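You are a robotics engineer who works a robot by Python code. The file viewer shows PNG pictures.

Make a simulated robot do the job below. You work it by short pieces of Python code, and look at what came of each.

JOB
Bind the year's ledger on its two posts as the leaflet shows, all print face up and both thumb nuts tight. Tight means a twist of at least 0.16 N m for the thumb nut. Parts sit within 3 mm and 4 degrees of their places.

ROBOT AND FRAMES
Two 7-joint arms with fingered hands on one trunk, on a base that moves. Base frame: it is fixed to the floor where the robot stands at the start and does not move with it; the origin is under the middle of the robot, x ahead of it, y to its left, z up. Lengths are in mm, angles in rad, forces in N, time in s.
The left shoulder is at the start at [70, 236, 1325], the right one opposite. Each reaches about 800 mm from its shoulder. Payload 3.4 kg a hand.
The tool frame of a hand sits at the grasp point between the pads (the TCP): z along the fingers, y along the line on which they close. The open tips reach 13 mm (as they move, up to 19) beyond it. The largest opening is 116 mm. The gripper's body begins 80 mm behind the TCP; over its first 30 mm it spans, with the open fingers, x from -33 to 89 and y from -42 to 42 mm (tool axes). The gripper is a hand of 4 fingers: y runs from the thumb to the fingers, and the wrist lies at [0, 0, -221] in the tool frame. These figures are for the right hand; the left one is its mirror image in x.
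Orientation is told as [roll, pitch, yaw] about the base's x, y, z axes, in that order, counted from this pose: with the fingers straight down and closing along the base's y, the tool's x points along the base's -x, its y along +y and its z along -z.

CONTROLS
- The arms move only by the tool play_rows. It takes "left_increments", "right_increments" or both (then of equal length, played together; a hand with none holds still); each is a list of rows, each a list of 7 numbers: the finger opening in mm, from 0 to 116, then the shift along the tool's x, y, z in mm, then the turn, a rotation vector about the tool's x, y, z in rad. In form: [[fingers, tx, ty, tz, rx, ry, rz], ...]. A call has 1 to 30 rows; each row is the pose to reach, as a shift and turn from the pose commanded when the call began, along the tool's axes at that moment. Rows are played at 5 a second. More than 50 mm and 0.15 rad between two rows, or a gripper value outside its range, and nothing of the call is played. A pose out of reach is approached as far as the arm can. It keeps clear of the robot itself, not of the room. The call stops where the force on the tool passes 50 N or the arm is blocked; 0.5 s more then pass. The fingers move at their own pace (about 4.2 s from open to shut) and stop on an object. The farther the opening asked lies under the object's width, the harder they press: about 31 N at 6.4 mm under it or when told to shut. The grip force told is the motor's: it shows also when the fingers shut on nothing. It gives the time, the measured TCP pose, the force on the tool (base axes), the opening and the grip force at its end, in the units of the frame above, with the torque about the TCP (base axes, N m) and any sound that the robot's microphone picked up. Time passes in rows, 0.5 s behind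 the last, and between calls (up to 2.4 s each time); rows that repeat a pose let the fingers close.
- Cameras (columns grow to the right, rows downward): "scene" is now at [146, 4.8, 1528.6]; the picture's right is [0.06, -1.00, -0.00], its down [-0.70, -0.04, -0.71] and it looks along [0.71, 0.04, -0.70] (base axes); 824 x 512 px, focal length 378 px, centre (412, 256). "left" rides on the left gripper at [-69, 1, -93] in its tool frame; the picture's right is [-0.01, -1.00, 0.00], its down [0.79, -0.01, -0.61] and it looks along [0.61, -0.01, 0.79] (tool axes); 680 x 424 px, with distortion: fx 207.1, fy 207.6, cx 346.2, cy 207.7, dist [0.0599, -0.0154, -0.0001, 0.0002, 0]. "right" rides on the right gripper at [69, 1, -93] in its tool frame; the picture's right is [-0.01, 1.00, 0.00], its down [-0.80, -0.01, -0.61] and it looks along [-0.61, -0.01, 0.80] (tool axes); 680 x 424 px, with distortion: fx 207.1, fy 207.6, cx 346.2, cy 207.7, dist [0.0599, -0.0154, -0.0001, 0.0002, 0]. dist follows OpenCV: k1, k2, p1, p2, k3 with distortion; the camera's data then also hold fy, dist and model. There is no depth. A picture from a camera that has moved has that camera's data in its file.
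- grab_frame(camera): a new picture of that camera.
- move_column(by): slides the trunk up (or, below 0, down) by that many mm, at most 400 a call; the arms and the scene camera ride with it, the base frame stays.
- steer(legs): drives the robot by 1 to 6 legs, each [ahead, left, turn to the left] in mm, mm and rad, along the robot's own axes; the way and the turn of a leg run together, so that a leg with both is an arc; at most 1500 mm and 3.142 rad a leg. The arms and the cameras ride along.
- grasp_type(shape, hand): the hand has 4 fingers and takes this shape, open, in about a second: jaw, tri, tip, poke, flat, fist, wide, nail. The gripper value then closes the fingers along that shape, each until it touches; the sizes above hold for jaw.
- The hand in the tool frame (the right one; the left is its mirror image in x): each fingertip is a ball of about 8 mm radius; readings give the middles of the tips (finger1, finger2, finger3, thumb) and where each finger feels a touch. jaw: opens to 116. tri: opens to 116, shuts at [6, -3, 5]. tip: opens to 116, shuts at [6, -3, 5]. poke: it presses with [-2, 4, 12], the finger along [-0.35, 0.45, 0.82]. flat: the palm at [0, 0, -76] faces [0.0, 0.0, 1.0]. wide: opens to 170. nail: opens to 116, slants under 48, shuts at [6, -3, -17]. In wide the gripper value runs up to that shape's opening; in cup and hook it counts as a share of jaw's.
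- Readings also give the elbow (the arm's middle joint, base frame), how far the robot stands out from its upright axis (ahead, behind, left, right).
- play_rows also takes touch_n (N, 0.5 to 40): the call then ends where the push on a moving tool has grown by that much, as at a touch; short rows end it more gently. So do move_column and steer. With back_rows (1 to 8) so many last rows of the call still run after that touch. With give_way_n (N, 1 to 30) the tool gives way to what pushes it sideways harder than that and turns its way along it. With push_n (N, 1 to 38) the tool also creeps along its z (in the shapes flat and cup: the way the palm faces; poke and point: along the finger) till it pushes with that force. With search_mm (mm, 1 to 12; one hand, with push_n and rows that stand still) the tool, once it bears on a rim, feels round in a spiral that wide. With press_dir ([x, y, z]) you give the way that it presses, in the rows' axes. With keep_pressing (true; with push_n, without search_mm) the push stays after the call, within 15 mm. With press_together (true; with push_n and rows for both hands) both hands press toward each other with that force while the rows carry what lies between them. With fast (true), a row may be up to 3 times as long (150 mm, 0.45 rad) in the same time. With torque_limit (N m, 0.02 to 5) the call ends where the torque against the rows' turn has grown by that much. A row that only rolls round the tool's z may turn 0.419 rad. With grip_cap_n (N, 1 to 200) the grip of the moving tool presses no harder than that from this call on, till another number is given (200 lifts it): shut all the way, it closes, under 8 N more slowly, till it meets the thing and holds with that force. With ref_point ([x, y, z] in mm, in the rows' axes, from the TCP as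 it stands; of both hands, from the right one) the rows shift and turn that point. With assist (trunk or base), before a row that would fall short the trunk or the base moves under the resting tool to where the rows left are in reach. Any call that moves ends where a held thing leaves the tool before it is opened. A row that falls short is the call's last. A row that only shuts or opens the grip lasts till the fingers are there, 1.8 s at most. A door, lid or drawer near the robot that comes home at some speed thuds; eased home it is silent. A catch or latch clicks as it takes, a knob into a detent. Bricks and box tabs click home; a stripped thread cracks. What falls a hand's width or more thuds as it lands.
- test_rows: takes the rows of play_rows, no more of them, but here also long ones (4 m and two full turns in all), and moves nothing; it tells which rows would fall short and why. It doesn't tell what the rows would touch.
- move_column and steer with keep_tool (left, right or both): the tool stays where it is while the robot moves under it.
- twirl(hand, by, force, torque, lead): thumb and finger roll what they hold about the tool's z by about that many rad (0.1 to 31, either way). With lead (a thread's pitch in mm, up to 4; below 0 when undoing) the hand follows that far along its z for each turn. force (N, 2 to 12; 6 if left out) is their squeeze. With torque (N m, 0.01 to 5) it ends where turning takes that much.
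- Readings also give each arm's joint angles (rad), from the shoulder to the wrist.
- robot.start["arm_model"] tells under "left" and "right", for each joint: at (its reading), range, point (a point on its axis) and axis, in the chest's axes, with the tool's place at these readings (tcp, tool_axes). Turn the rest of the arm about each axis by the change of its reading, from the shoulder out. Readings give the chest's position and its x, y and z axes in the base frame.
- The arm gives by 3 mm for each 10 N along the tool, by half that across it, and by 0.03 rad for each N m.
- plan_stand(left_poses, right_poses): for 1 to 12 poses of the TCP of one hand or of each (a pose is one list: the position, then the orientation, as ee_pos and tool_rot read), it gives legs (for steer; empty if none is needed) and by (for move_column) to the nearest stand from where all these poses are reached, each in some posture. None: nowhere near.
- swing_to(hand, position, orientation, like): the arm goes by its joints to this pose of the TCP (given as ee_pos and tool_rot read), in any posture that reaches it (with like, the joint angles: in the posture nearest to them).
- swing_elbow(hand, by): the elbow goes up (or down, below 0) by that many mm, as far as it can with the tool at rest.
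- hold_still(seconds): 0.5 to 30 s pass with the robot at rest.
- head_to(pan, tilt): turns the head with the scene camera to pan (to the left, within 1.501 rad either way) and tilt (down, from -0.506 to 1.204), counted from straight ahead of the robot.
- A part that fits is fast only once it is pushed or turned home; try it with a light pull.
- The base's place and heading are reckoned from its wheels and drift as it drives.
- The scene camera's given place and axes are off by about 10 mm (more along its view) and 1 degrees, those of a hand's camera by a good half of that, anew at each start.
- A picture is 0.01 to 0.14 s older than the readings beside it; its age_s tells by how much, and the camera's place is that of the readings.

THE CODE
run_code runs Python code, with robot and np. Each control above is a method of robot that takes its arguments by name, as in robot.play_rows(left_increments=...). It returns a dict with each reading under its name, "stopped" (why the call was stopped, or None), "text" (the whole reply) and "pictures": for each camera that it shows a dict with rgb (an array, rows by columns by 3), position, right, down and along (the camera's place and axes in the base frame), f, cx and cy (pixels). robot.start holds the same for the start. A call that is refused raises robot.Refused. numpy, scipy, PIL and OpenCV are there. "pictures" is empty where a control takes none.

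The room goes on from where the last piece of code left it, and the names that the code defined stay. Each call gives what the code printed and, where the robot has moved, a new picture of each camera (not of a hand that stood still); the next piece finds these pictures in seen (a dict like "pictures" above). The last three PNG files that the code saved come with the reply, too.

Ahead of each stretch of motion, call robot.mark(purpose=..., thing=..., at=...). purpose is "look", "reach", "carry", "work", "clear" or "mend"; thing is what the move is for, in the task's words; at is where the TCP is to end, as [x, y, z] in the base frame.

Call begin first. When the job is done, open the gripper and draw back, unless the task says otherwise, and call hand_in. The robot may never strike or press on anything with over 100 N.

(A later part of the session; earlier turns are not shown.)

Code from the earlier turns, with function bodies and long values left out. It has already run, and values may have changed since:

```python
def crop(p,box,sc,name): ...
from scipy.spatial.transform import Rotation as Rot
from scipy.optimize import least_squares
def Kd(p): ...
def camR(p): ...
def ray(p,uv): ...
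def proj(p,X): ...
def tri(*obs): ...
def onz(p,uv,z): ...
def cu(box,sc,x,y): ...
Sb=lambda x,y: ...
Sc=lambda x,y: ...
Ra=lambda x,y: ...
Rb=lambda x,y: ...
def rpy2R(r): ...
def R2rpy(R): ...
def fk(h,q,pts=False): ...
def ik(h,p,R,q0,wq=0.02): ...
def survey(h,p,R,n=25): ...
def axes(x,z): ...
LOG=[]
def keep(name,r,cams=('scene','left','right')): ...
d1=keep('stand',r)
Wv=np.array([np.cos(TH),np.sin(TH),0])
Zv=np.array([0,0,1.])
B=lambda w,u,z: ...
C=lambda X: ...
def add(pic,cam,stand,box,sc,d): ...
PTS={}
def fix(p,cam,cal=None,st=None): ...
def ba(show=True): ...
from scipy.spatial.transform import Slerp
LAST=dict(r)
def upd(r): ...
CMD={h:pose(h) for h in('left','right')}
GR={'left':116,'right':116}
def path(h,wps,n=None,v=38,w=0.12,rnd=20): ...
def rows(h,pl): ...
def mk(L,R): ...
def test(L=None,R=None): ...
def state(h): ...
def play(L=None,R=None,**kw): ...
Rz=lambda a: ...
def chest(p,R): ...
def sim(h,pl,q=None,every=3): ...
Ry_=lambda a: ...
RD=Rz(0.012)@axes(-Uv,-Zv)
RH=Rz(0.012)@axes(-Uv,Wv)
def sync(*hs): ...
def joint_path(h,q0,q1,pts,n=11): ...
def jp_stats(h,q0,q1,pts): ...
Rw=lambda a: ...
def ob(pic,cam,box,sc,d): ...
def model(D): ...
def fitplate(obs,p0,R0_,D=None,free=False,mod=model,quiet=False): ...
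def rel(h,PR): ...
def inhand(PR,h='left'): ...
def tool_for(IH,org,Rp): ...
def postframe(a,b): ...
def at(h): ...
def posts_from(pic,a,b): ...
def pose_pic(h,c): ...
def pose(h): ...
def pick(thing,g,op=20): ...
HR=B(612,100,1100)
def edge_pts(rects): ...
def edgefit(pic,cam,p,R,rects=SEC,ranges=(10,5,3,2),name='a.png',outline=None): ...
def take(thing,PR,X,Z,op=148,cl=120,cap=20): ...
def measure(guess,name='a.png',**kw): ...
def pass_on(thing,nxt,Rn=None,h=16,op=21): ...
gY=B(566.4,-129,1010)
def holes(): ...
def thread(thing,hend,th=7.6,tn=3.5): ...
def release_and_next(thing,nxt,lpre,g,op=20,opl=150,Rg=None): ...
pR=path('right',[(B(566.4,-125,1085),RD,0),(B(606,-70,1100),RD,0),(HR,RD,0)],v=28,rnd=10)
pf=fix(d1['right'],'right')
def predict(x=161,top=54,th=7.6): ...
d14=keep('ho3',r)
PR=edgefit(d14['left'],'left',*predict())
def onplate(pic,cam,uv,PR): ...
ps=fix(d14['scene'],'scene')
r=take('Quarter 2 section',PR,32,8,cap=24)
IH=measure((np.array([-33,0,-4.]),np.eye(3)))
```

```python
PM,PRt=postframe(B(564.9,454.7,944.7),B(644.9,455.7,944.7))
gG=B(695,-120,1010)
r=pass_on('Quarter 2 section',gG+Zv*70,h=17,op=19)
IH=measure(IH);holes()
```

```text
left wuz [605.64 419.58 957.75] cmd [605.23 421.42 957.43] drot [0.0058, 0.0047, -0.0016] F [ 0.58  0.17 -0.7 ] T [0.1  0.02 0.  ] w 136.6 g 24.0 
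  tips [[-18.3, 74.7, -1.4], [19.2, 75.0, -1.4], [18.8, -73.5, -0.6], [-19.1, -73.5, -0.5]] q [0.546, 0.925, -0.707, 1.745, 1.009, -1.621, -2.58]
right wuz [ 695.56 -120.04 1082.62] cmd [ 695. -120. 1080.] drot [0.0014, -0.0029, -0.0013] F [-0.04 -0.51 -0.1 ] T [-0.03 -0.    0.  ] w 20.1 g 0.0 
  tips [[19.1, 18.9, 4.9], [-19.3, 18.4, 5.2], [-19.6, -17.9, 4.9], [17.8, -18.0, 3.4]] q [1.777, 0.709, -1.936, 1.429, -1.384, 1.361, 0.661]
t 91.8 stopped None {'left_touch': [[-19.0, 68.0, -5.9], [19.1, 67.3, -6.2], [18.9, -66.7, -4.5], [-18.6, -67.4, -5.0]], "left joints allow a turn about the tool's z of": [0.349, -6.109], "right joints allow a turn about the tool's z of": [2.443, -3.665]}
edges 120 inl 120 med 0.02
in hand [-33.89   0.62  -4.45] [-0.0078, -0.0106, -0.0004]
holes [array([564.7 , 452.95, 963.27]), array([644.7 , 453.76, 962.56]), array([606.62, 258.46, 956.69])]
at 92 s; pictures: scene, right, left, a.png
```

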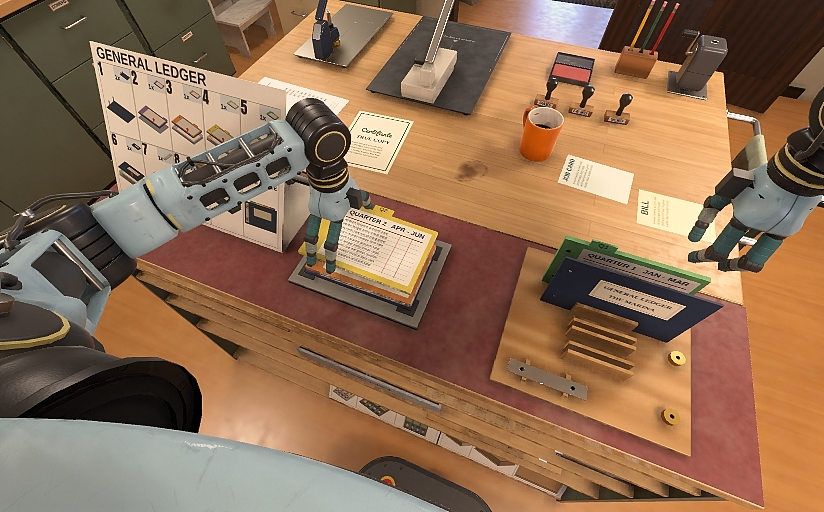

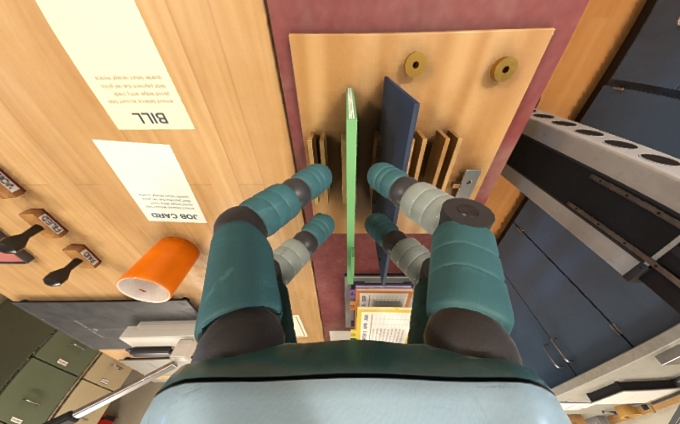

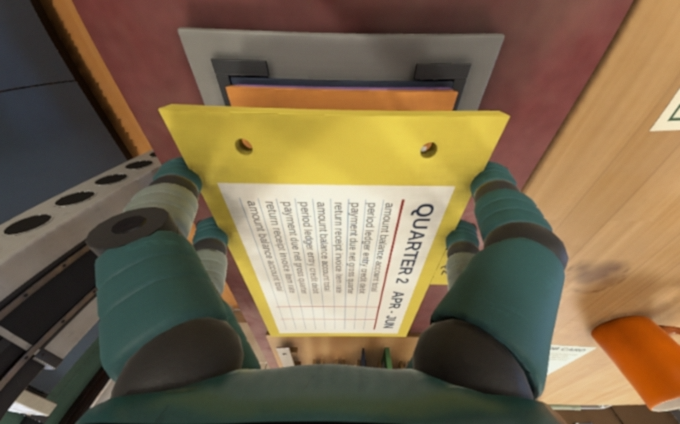

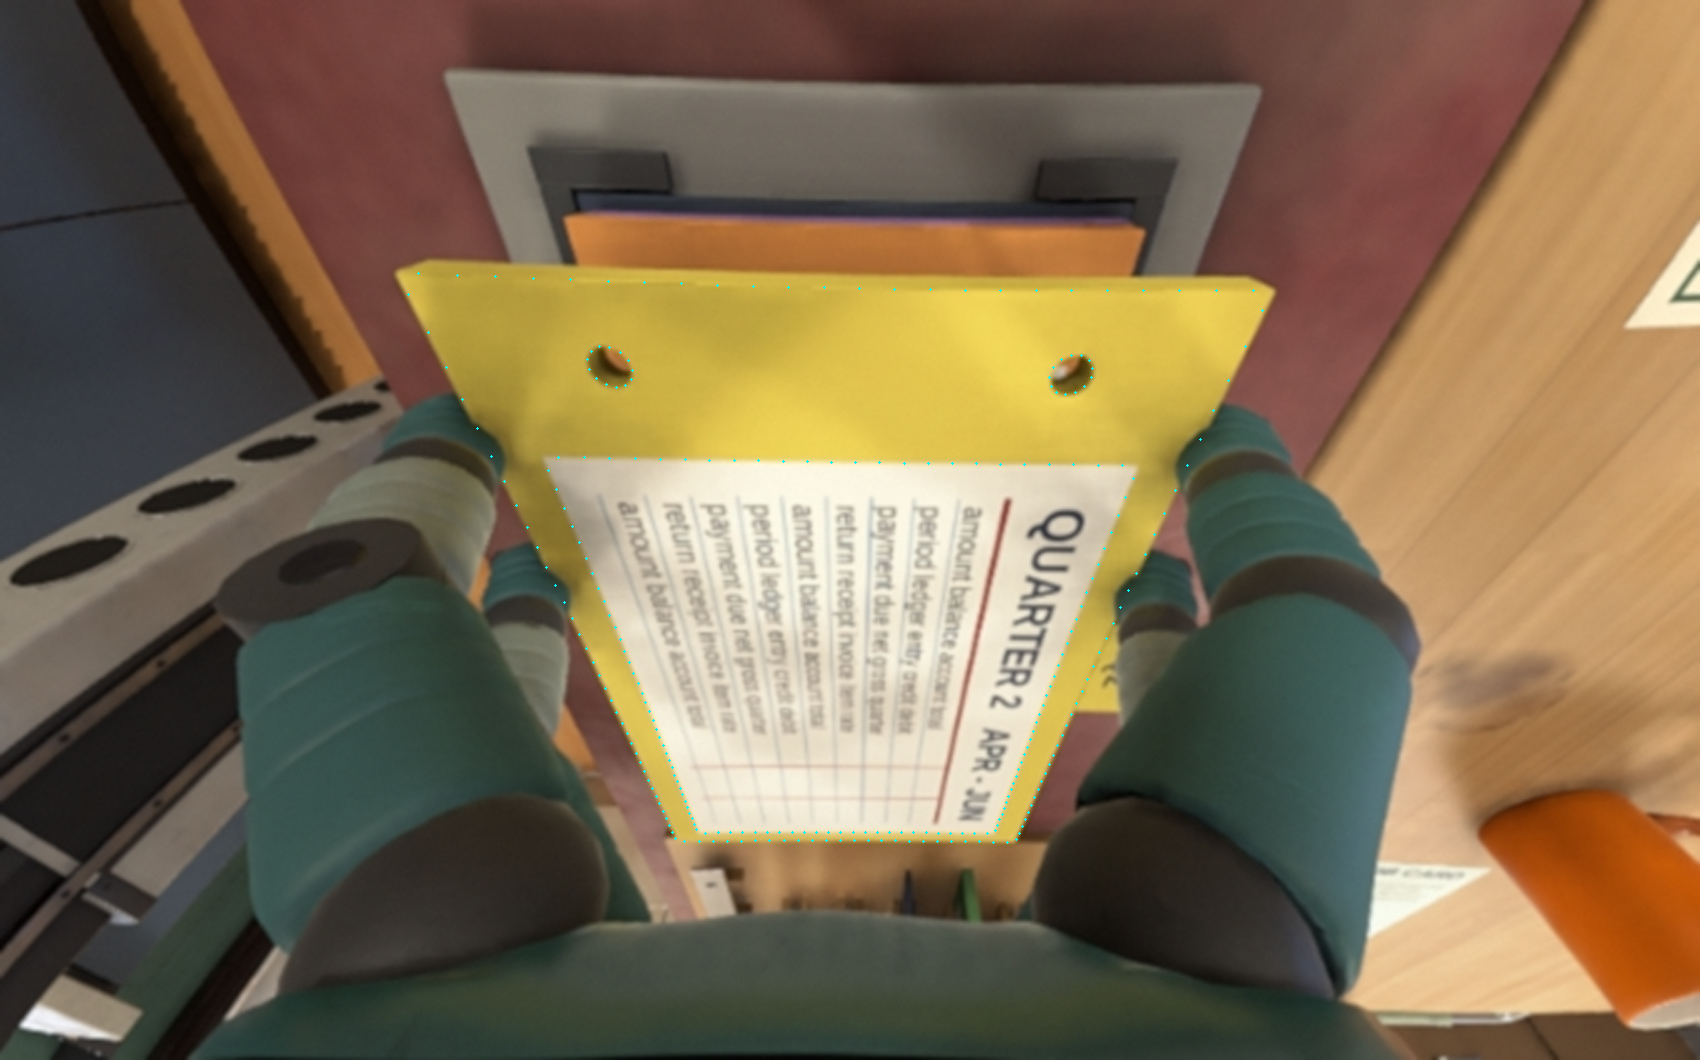

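```python
pf=fix(robot.grab_frame(camera='left')['pictures']['left'],'left')
a,b=onz(pf,(564/2.5,215/2.5),911.5),onz(pf,(1146/2.5,229/2.5),911.5);print(C(a),C(b))
print(C(onz(pf,(444/2.5,72/2.5),891.5)),C(onz(pf,(1262/2.5,88/2.5),891.5)),C(PTS['jFL']),C(PTS['jBL']))
e=((a+b)/2+PRt[:,0]*13.75-PM)[:2];print(e)
if np.linalg.norm(e)<1.2:
    r=thread('Quarter 2 section',-25.0)
    IH=measure(IH);holes()
```

```text
[538.46 468.61 911.5 ] [673.25 469.71 911.5 ]
[510.63 493.   891.5 ] [698.67 495.42 891.5 ] [509.73 492.62 892.1 ] [697.29 495.4  892.15]
[1.14 0.07]
left wuz [605.38 420.81 945.71] cmd [605.38 420.81 945.71] drot [0.0, 0.0, 0.0] F [-0.17 -0.22  0.1 ] T [ 0.08 -0.01 -0.03] w 137.4 g 24.3 
  tips [[-18.3, 74.7, -1.4], [19.1, 74.1, 0.6], [19.7, -71.2, 1.3], [-19.1, -73.5, -0.5]] q [0.511, 0.939, -0.696, 1.733, 1.023, -1.562, -2.597]
t 93.7 stopped stopped in row 7 (left hand): the force on the tool changed by as much as was asked; the commanded pose now lies on the row's line, as far along as the tool got {'left_touch': [[-19.4, 68.6, -6.0], [18.6, 69.0, 0.4], [17.9, -66.7, 2.3], [-19.2, -66.9, -5.0]], "left joints allow a turn about the tool's z of": [0.349, -6.283], 'stopped in row 7 (left hand)': "the force on the tool changed by as much as was asked; the commanded pose now lies on the row's line, as far along as the tool got"}
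edges 120 inl 120 med 0.17
in hand [-33.85   0.63  -6.85] [-0.0094, -0.1586, 0.0004]
holes [array([564.18, 454.1 , 952.18]), array([644.17, 455.31, 952.33]), array([607.15, 261.92, 923.13])]
at 94 s; pictures: scene, left, a.png
```

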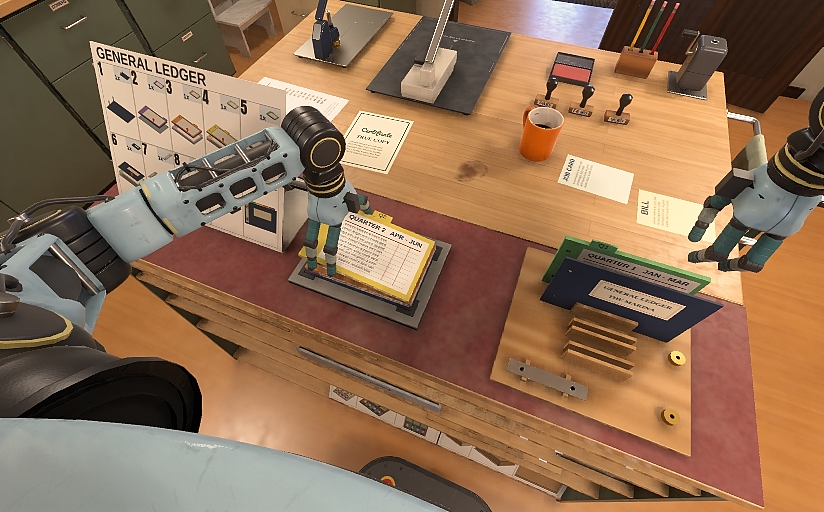

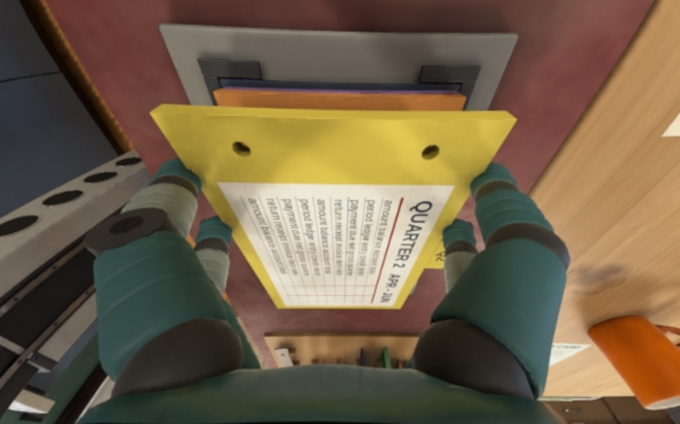

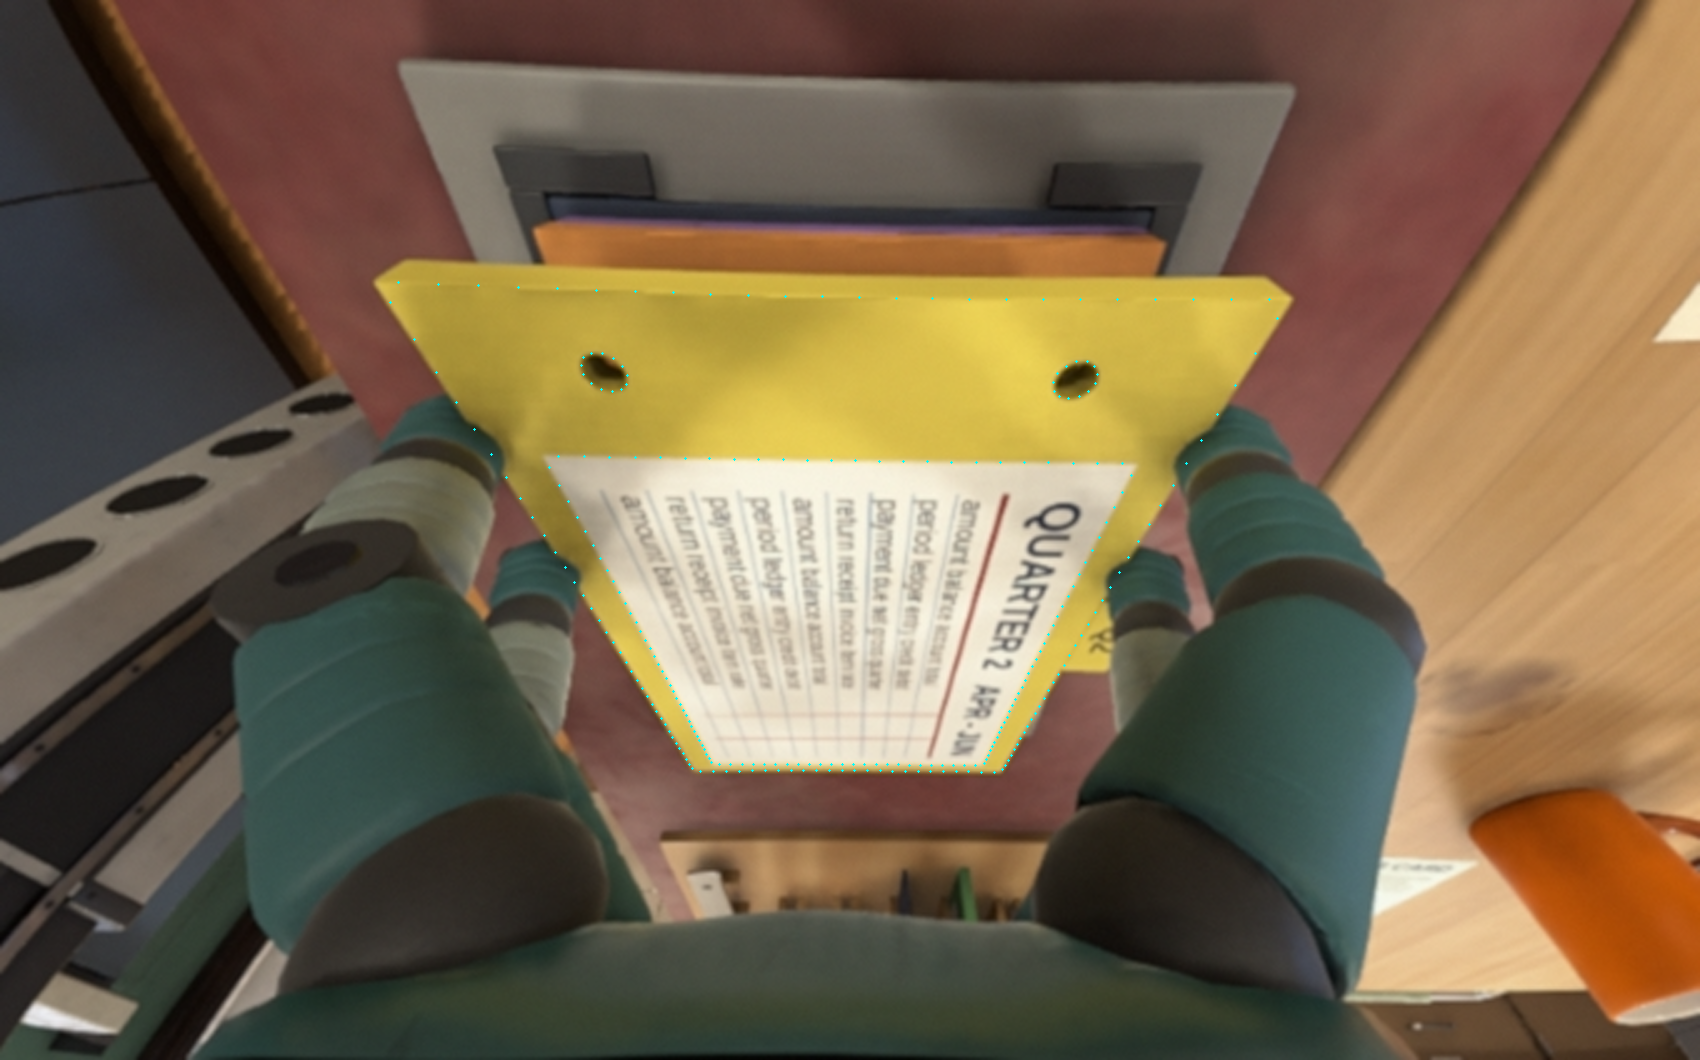

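```python
d15=keep('miss',r)
crop(d15['left'],(145,15,275,165),9,'a.png');crop(d15['left'],(405,25,535,175),9,'b.png')
crop(d15['scene'],(270,170,470,330),7,'c.png')
```

```text
at 94 s; pictures: a.png, b.png, c.png
```

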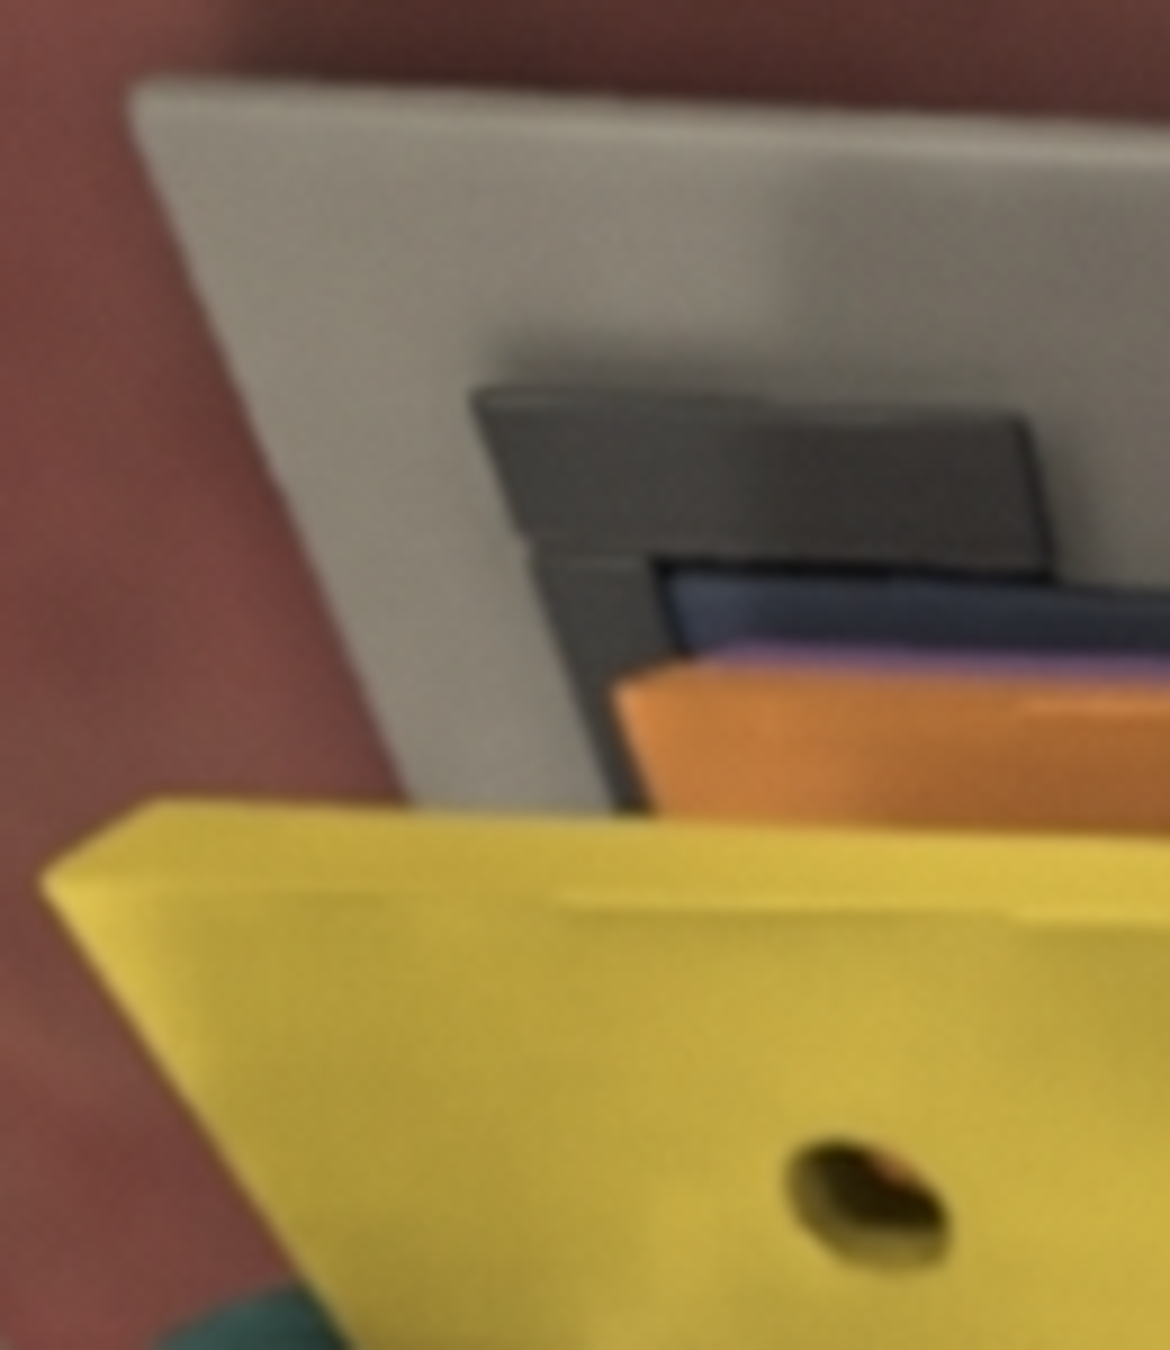

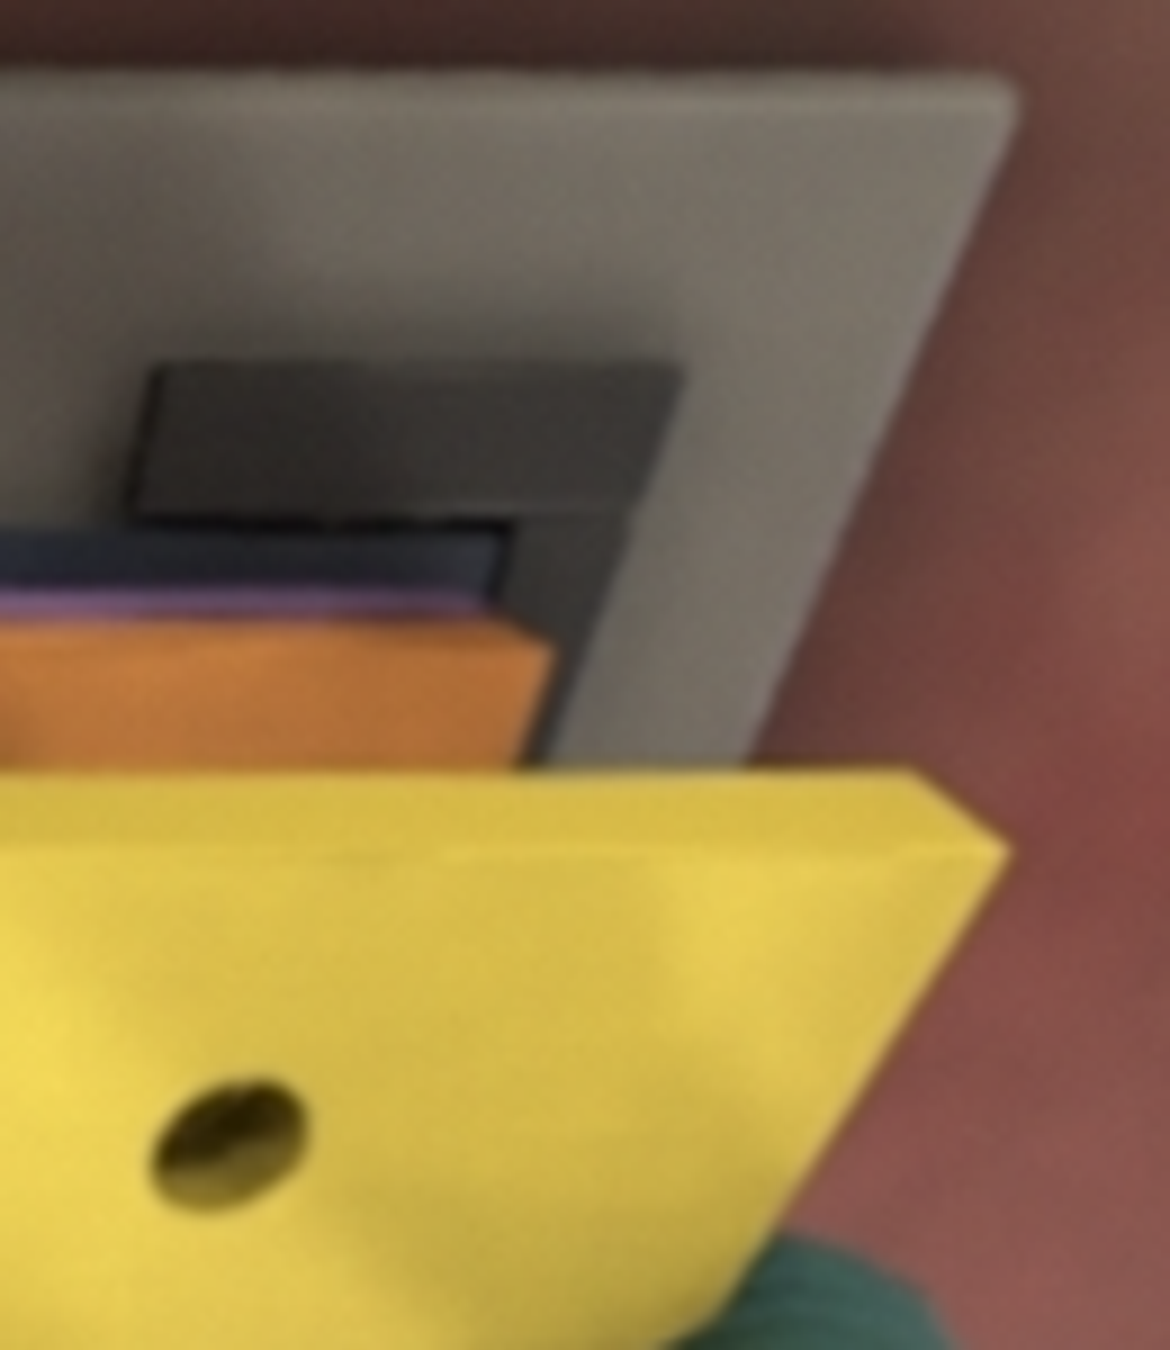

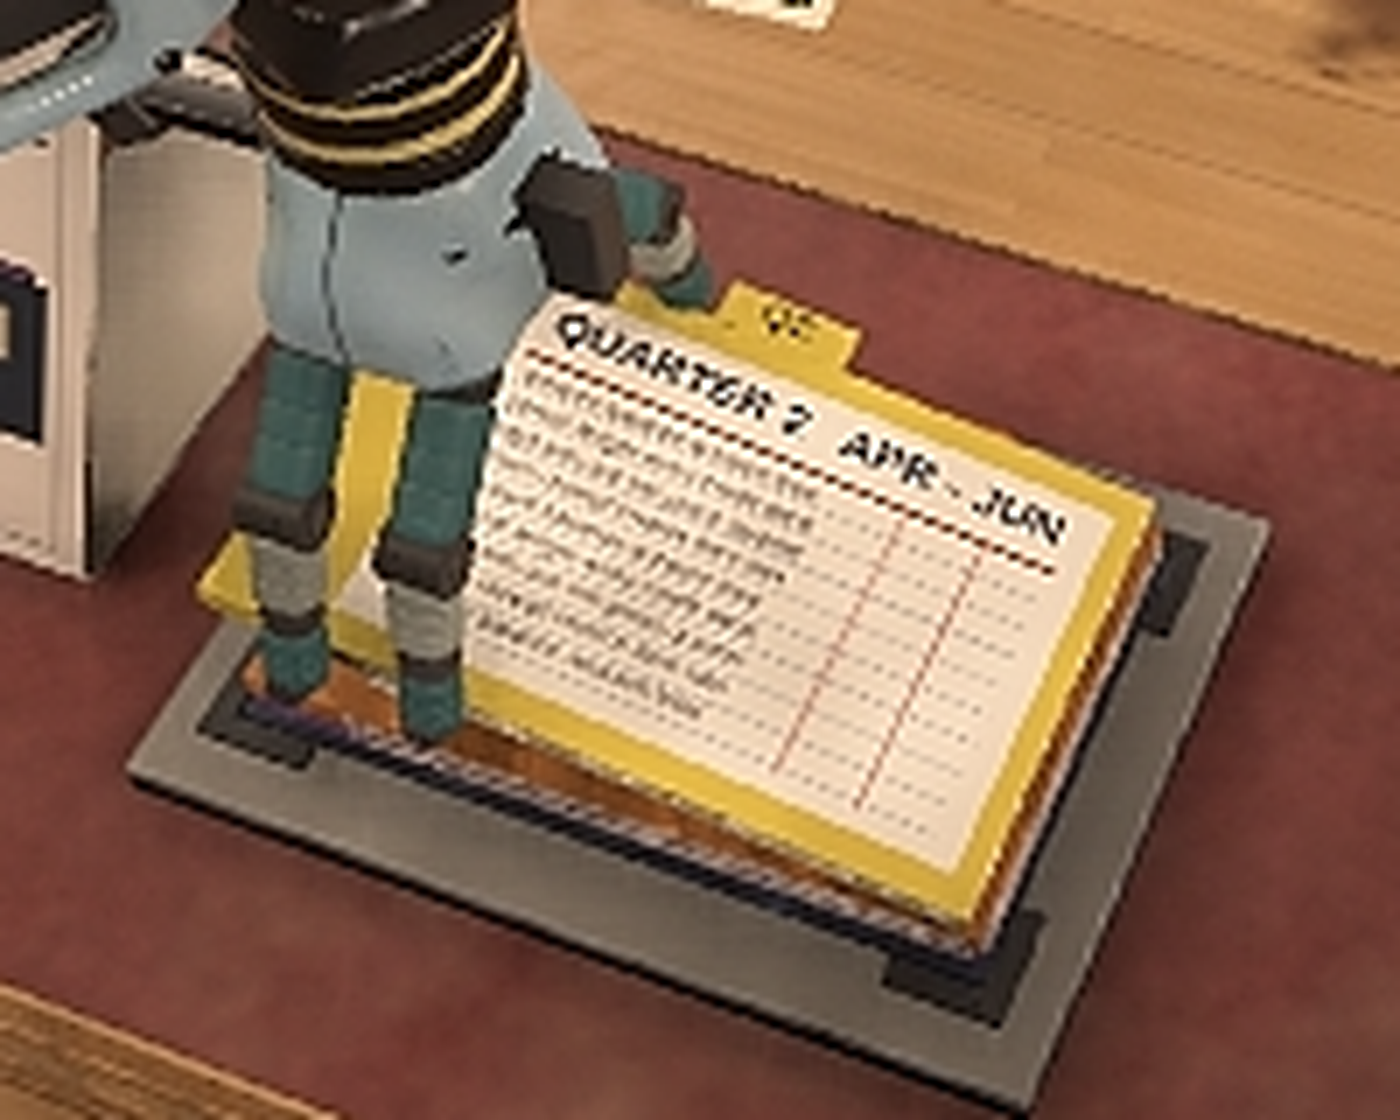

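```python
pf=fix(d15['left'],'left')
A_=lambda x,y:cu((145,15),9,x,y);B_=lambda x,y:cu((405,25),9,x,y)
def pair(nm,a,b,z=None,L=None):
    if z is None: z=least_squares(lambda z:np.linalg.norm(onz(pf,a,z[0])-onz(pf,b,z[0]))-L,[930]).x[0]
    a,b=C(onz(pf,a,z)),C(onz(pf,b,z));print(nm,a,b,'mid',(a+b)/2,'len %.1f yaw %.4f'%(np.linalg.norm(a-b),(b-a)[1]/(b-a)[0]))
pair('orange',A_(610,685),B_(557,651),L=134.6)
pair('yellow top',A_(38,882),B_(1016,851),L=134.6)
pair('yellow bottom',A_(152,798),B_(912,767),L=134.6)
pair('back cover',A_(665,571),B_(502,535),z=896.2)
pair('brackets',A_(470,388),B_(690,366),z=896)
pair('jig',A_(118,75),B_(1032,77),z=891.5)
```

```text
orange [538.14 467.72 911.54] [672.74 469.2  911.54] mid [605.44 468.46 911.54] len 134.6 yaw 0.0110
yellow top [536.87 467.41 955.05] [671.46 469.49 955.05] mid [604.16 468.45 955.05] len 134.6 yaw 0.0155
yellow bottom [536.72 468.84 947.11] [671.3  470.88 947.11] mid [604.01 469.86 947.11] len 134.6 yaw 0.0152
back cover [535.59 471.45 896.2 ] [674.59 473.1  896.2 ] mid [605.09 472.27 896.2 ] len 139.0 yaw 0.0118
brackets [527.35 480.13 896.  ] [682.67 481.94 896.  ] mid [605.01 481.03 896.  ] len 155.3 yaw 0.0117
jig [511.17 493.27 891.5 ] [698.7  495.52 891.5 ] mid [604.93 494.4  891.5 ] len 187.5 yaw 0.0120
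at 94 s; pictures: none, as the robot has not moved
```

```python
PM,PRt=postframe(B(565.2,454.8,944.7),B(645.2,455.75,944.7))
sync('left');tp=at(10.8)
robot.mark(purpose='mend',thing='Quarter 2 section',at=tp[0].tolist())
r=play(L=path('left',[tp],n=6))
IH=measure(IH,name=None);holes()
d16=keep('lev',r)
crop(d16['left'],(140,30,540,200),4,'a.png')
```

```text
left wuz [606.08 423.17 955.17] cmd [606.29 420.78 954.09] drot [-0.0052, -0.0038, 0.0032] F [-0.12  0.19 -0.6 ] T [ 0.09 -0.01  0.  ] w 137.6 g 24.1 
  tips [[-18.3, 74.7, -1.4], [19.1, 74.1, 0.6], [19.7, -71.2, 1.3], [-18.8, -71.5, -0.5]] q [0.464, 0.984, -0.607, 1.705, 1.187, -1.492, -2.693]
t 95.2 stopped None {'left_touch': [[-19.4, 69.2, -6.1], [18.0, 68.0, -0.2], [18.0, -65.9, 1.4], [-18.9, -66.4, -5.5]], "left joints allow a turn about the tool's z of": [0.349, -6.109]}
edges 120 inl 119 med 0.13
in hand [-33.9    0.81  -6.82] [-0.0104, -0.1578, -0.0008]
holes [array([564.69, 457.06, 956.25]), array([644.68, 458.35, 956.51]), array([607.84, 262.74, 957.45])]
at 95 s; pictures: scene, left, a.png
```

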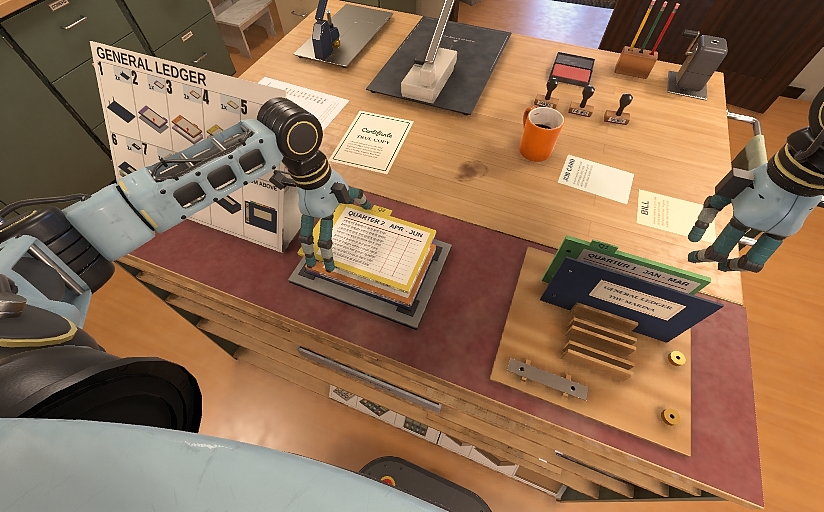

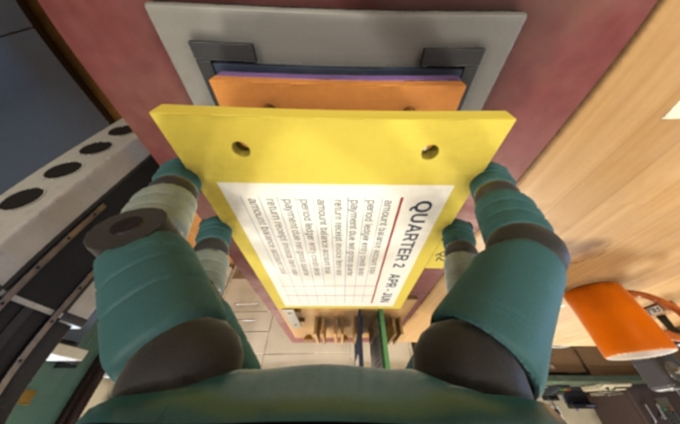

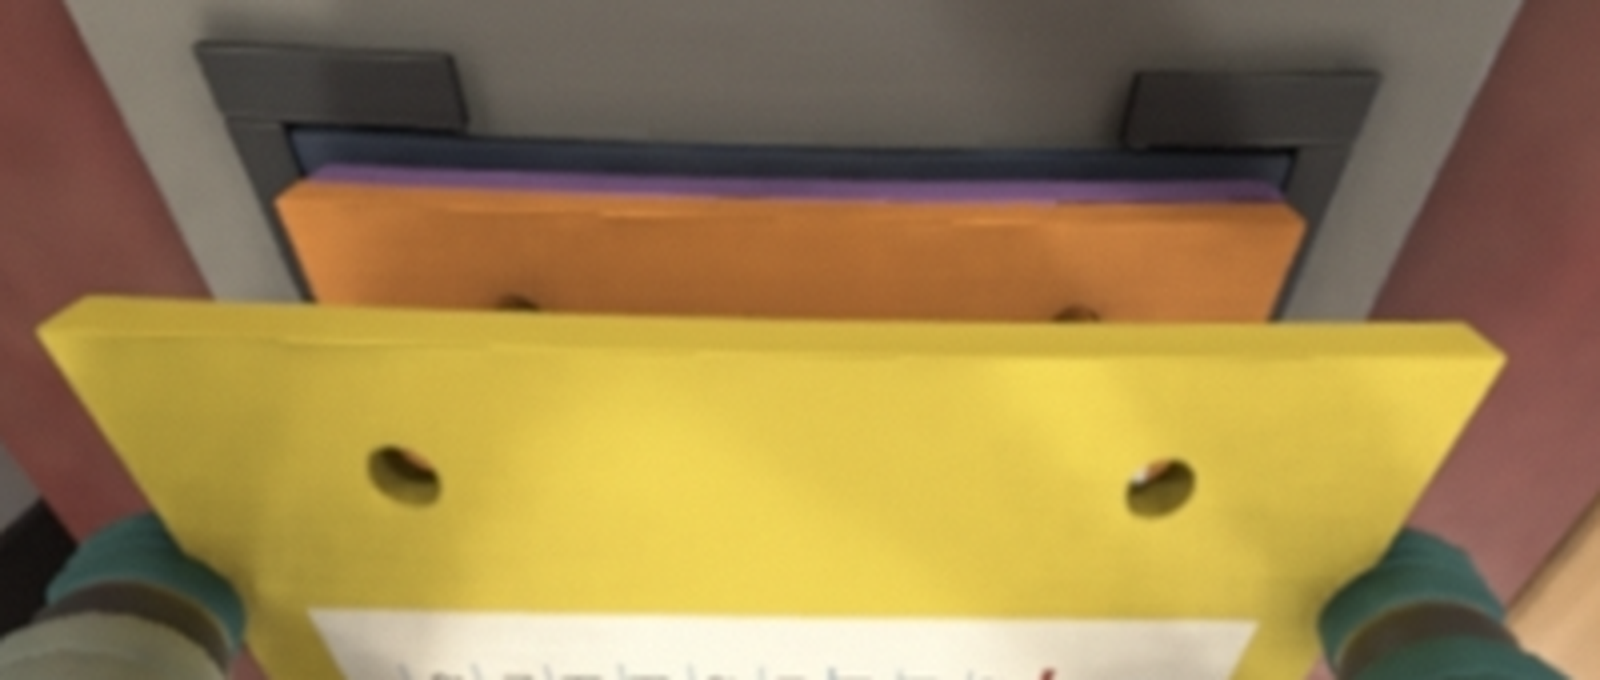

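```python
pf=fix(d16['left'],'left');A_=lambda x,y:cu((140,30),4,x,y)
pair('orange',A_(274,201),A_(1307,225),L=134.6)
pair('yellow top',A_(35,329),A_(1508,356),L=134.6)
pair('yellow bottom',A_(85,295),A_(1464,322),L=134.6)
pair('brackets',A_(192,41),A_(1383,72),L=155.3)
for d in LOG[-8:]:
    q=np.array(d['r']['left_joint angles']);p,R=fk('left',q);A=np.array(d['r']['chest axes']).T
    print(d['name'],C(A@p+d['r']['chest position']),C(pose_pic('left',d['left'])[0]),C(d['r']['left_ee_pos']),d['r']['chest position'])
```

```text
orange [537.89 468.49 911.63] [672.48 470.13 911.63] mid [605.19 469.31 911.63] len 134.6 yaw 0.0122
yellow top [537.47 470.87 956.78] [672.06 472.71 956.78] mid [604.77 471.79 956.78] len 134.6 yaw 0.0137
yellow bottom [537.42 470.92 949.11] [672.01 472.72 949.11] mid [604.71 471.82 949.11] len 134.6 yaw 0.0134
brackets [527.04 481.36 895.89] [682.33 483.35 895.89] mid [604.69 482.36 895.89] len 155.3 yaw 0.0128
ho1d [ 608.55  181.14 1120.43] [ 611.71  179.12 1118.11] [ 611.82  179.43 1118.4 ] [163.1, 90.3, 1324.7]
hover1 [607.26 392.56 965.54] [610.05 390.22 964.38] [610.88 391.04 965.1 ] [163.7, 92.0, 1324.6]
ins1 [604.78 391.34 942.65] [607.28 388.26 939.8 ] [606.42 388.79 941.6 ] [163.7, 92.0, 1324.6]
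down1 [605.11 389.62 905.  ] [607.21 387.45 902.14] [607.11 386.36 903.  ] [163.3, 92.0, 1324.6]
ho2 [ 568.68  197.65 1045.32] [ 572.56  197.76 1045.18] [ 571.41  197.12 1043.  ] [162.2, 91.3, 1324.2]
ho3 [ 569.02  224.4  1046.62] [ 572.41  223.87 1046.48] [ 572.1  224.  1045.9] [163.0, 91.7, 1323.5]
miss [603.46 422.75 947.65] [605.38 420.81 945.71] [605.33 421.19 946.4 ] [165.6, 91.3, 1324.9]
lev [605.26 423.47 957.69] [606.08 423.17 955.17] [605.41 423.02 955.  ] [165.4, 91.7, 1325.0]
at 95 s; pictures: none, as the robot has not moved
```

```python
def nudge(dw,du,dz,yaw=0,about=None):
    p,R=CMD['left'];c=p if about is None else about
    return c+Rz(yaw)@(p-c)+B(dw,du,dz),Rz(yaw)@R,GR['left']
r=play(L=[nudge(0.15,-2.1,-2.3)])
d17=keep('lev2',r,('left',))
crop(d17['left'],(140,30,540,200),4,'a.png')
```

```text
left wuz [606.22 419.74 953.18] cmd [606.44 418.68 951.79] drot [-0.0066, -0.0056, 0.003] F [-0.2  -0.02  0.9 ] T [0.08 0.03 0.01] w 137.6 g 24.2 
  tips [[-18.3, 74.7, -1.4], [19.1, 74.1, 0.6], [19.7, -71.2, 1.3], [-18.8, -71.5, -0.5]] q [0.463, 0.977, -0.613, 1.703, 1.182, -1.489, -2.688]
t 96.0 stopped None {'left_touch': [[-19.0, 68.9, -6.6], [18.3, 69.3, -0.2], [18.3, -66.8, 1.9], [-19.0, -66.1, -4.4]], "left joints allow a turn about the tool's z of": [0.349, -6.283]}
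at 96 s; pictures: scene, a.png
```

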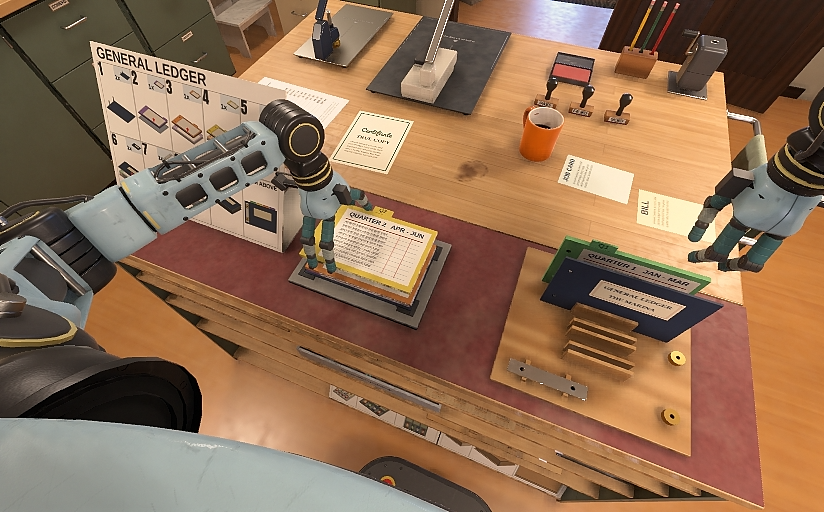

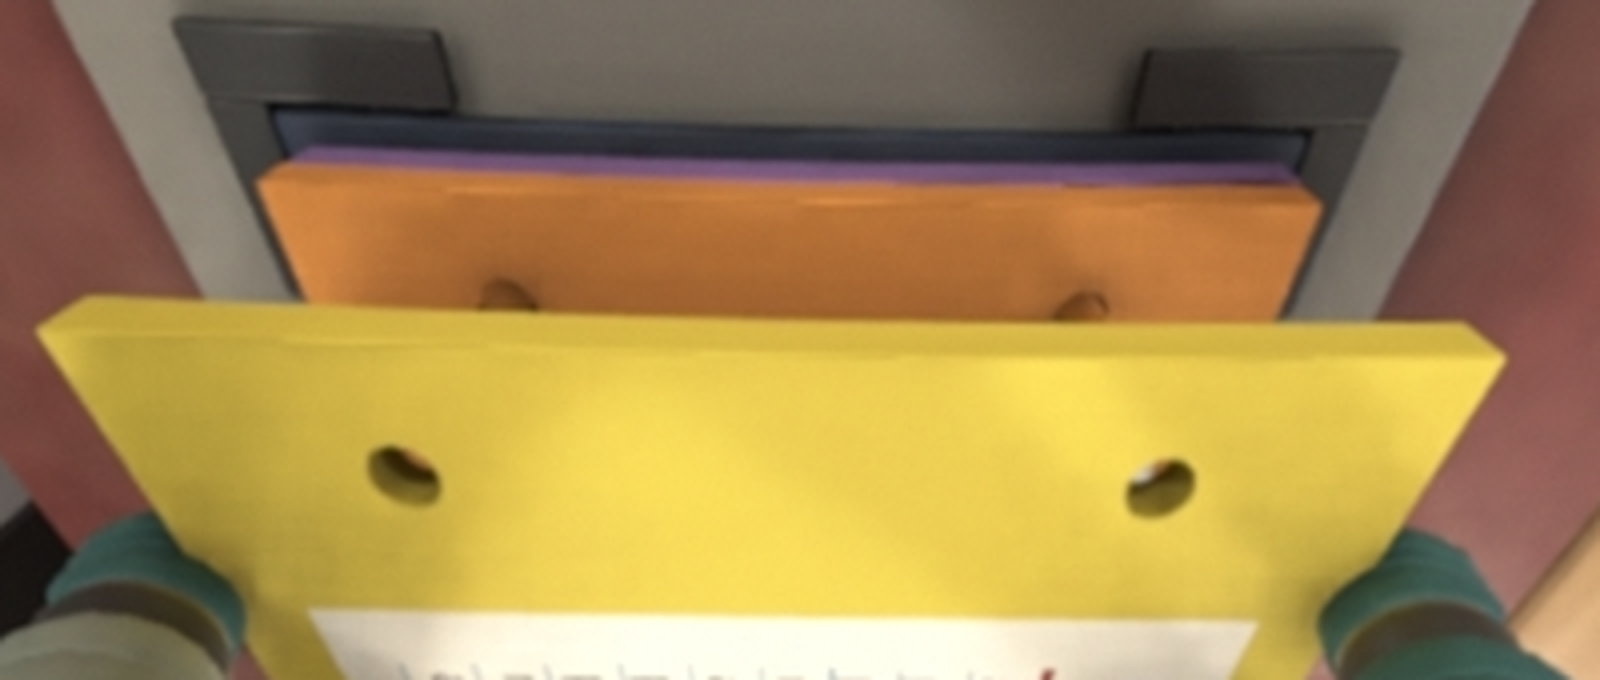

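```python
pf=fix(d17['left'],'left')
pair('orange',A_(256,182),A_(1323,205),L=134.6)
pair('yellow top',A_(35,329),A_(1508,356),L=134.6)
pair('yellow bottom',A_(85,295),A_(1464,322),L=134.6)
pair('brackets',A_(171,17),A_(1401,47),L=155.3)
```

```text
orange [538.08 467.66 911.6 ] [672.67 469.45 911.6 ] mid [605.37 468.56 911.6 ] len 134.6 yaw 0.0133
yellow top [537.73 467.52 954.72] [672.32 469.22 954.72] mid [605.02 468.37 954.72] len 134.6 yaw 0.0126
yellow bottom [537.68 467.55 947.05] [672.27 469.22 947.05] mid [604.97 468.39 947.05] len 134.6 yaw 0.0124
brackets [527.21 480.51 895.85] [682.5  482.67 895.85] mid [604.86 481.59 895.85] len 155.3 yaw 0.0139
at 96 s; pictures: none, as the robot has not moved
```

```python
robot.mark(purpose='carry',thing='Quarter 2 section',at=at(-25)[0].tolist())
r=play(L=[nudge(0.1,0.4,-z) for z in(1.3,2.6,3.9,5.2,6.5)],touch_n=2)
t0_=Rot.from_matrix(IH[1]).as_rotvec()[1]
IH=measure(IH);holes()
if not r['stopped'] and abs(Rot.from_matrix(IH[1]).as_rotvec()[1]-t0_)<0.02:
    r=play(L=[nudge(0,0,-z) for z in(3,7,11,15,19,22.5,25.5,27.5)],touch_n=3)
    IH=measure(IH);holes()
```

```text
left wuz [606.29 419.69 947.74] cmd [606.54 419.08 945.29] drot [-0.0048, -0.0038, 0.0044] F [ 0.36  0.35 -0.1 ] T [0.11 0.   0.01] w 137.6 g 23.7 
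  tips [[-18.6, 76.6, -1.6], [19.1, 74.1, 0.6], [19.7, -71.2, 1.3], [-18.8, -71.5, -0.5]] q [0.457, 0.972, -0.618, 1.693, 1.173, -1.477, -2.695]
t 97.3 stopped None {'left_touch': [[-18.8, 69.0, -6.0], [18.5, 69.2, -0.7], [18.8, -65.9, 2.2], [-18.6, -65.9, -5.5]], "left joints allow a turn about the tool's z of": [0.349, -6.283]}
edges 120 inl 120 med 0.19
in hand [-33.86   0.87  -6.95] [-0.0087, -0.1606, 0.0005]
holes [array([564.81, 453.56, 948.89]), array([644.8 , 454.86, 949.3 ]), array([607.96, 259.24, 949.56])]
left wuz [605.14 420.16 920.04] cmd [606.54 419.08 917.79] drot [-0.0035, -0.0036, 0.0036] F [-0.08  0.69 -0.3 ] T [ 0.1  -0.02  0.  ] w 138.0 g 24.5 
  tips [[-18.6, 76.6, -1.6], [19.1, 74.1, 0.6], [19.7, -71.2, 1.3], [-18.8, -71.5, -0.5]] q [0.435, 0.941, -0.644, 1.635, 1.141, -1.421, -2.723]
t 99.3 stopped None {'left_touch': [[-19.0, 69.0, -6.4], [18.2, 69.4, -0.4], [18.0, -65.5, 1.4], [-18.8, -66.2, -3.7]], "left joints allow a turn about the tool's z of": [0.175, -6.283]}
edges 118 inl 115 med 0.02
in hand [-33.86   0.99  -6.87] [-0.0111, -0.1582, 0.0006]
holes [array([563.56, 454.06, 921.26]), array([643.56, 455.27, 921.44]), array([606.5 , 259.69, 922.04])]
at 99 s; pictures: scene, left, a.png
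```

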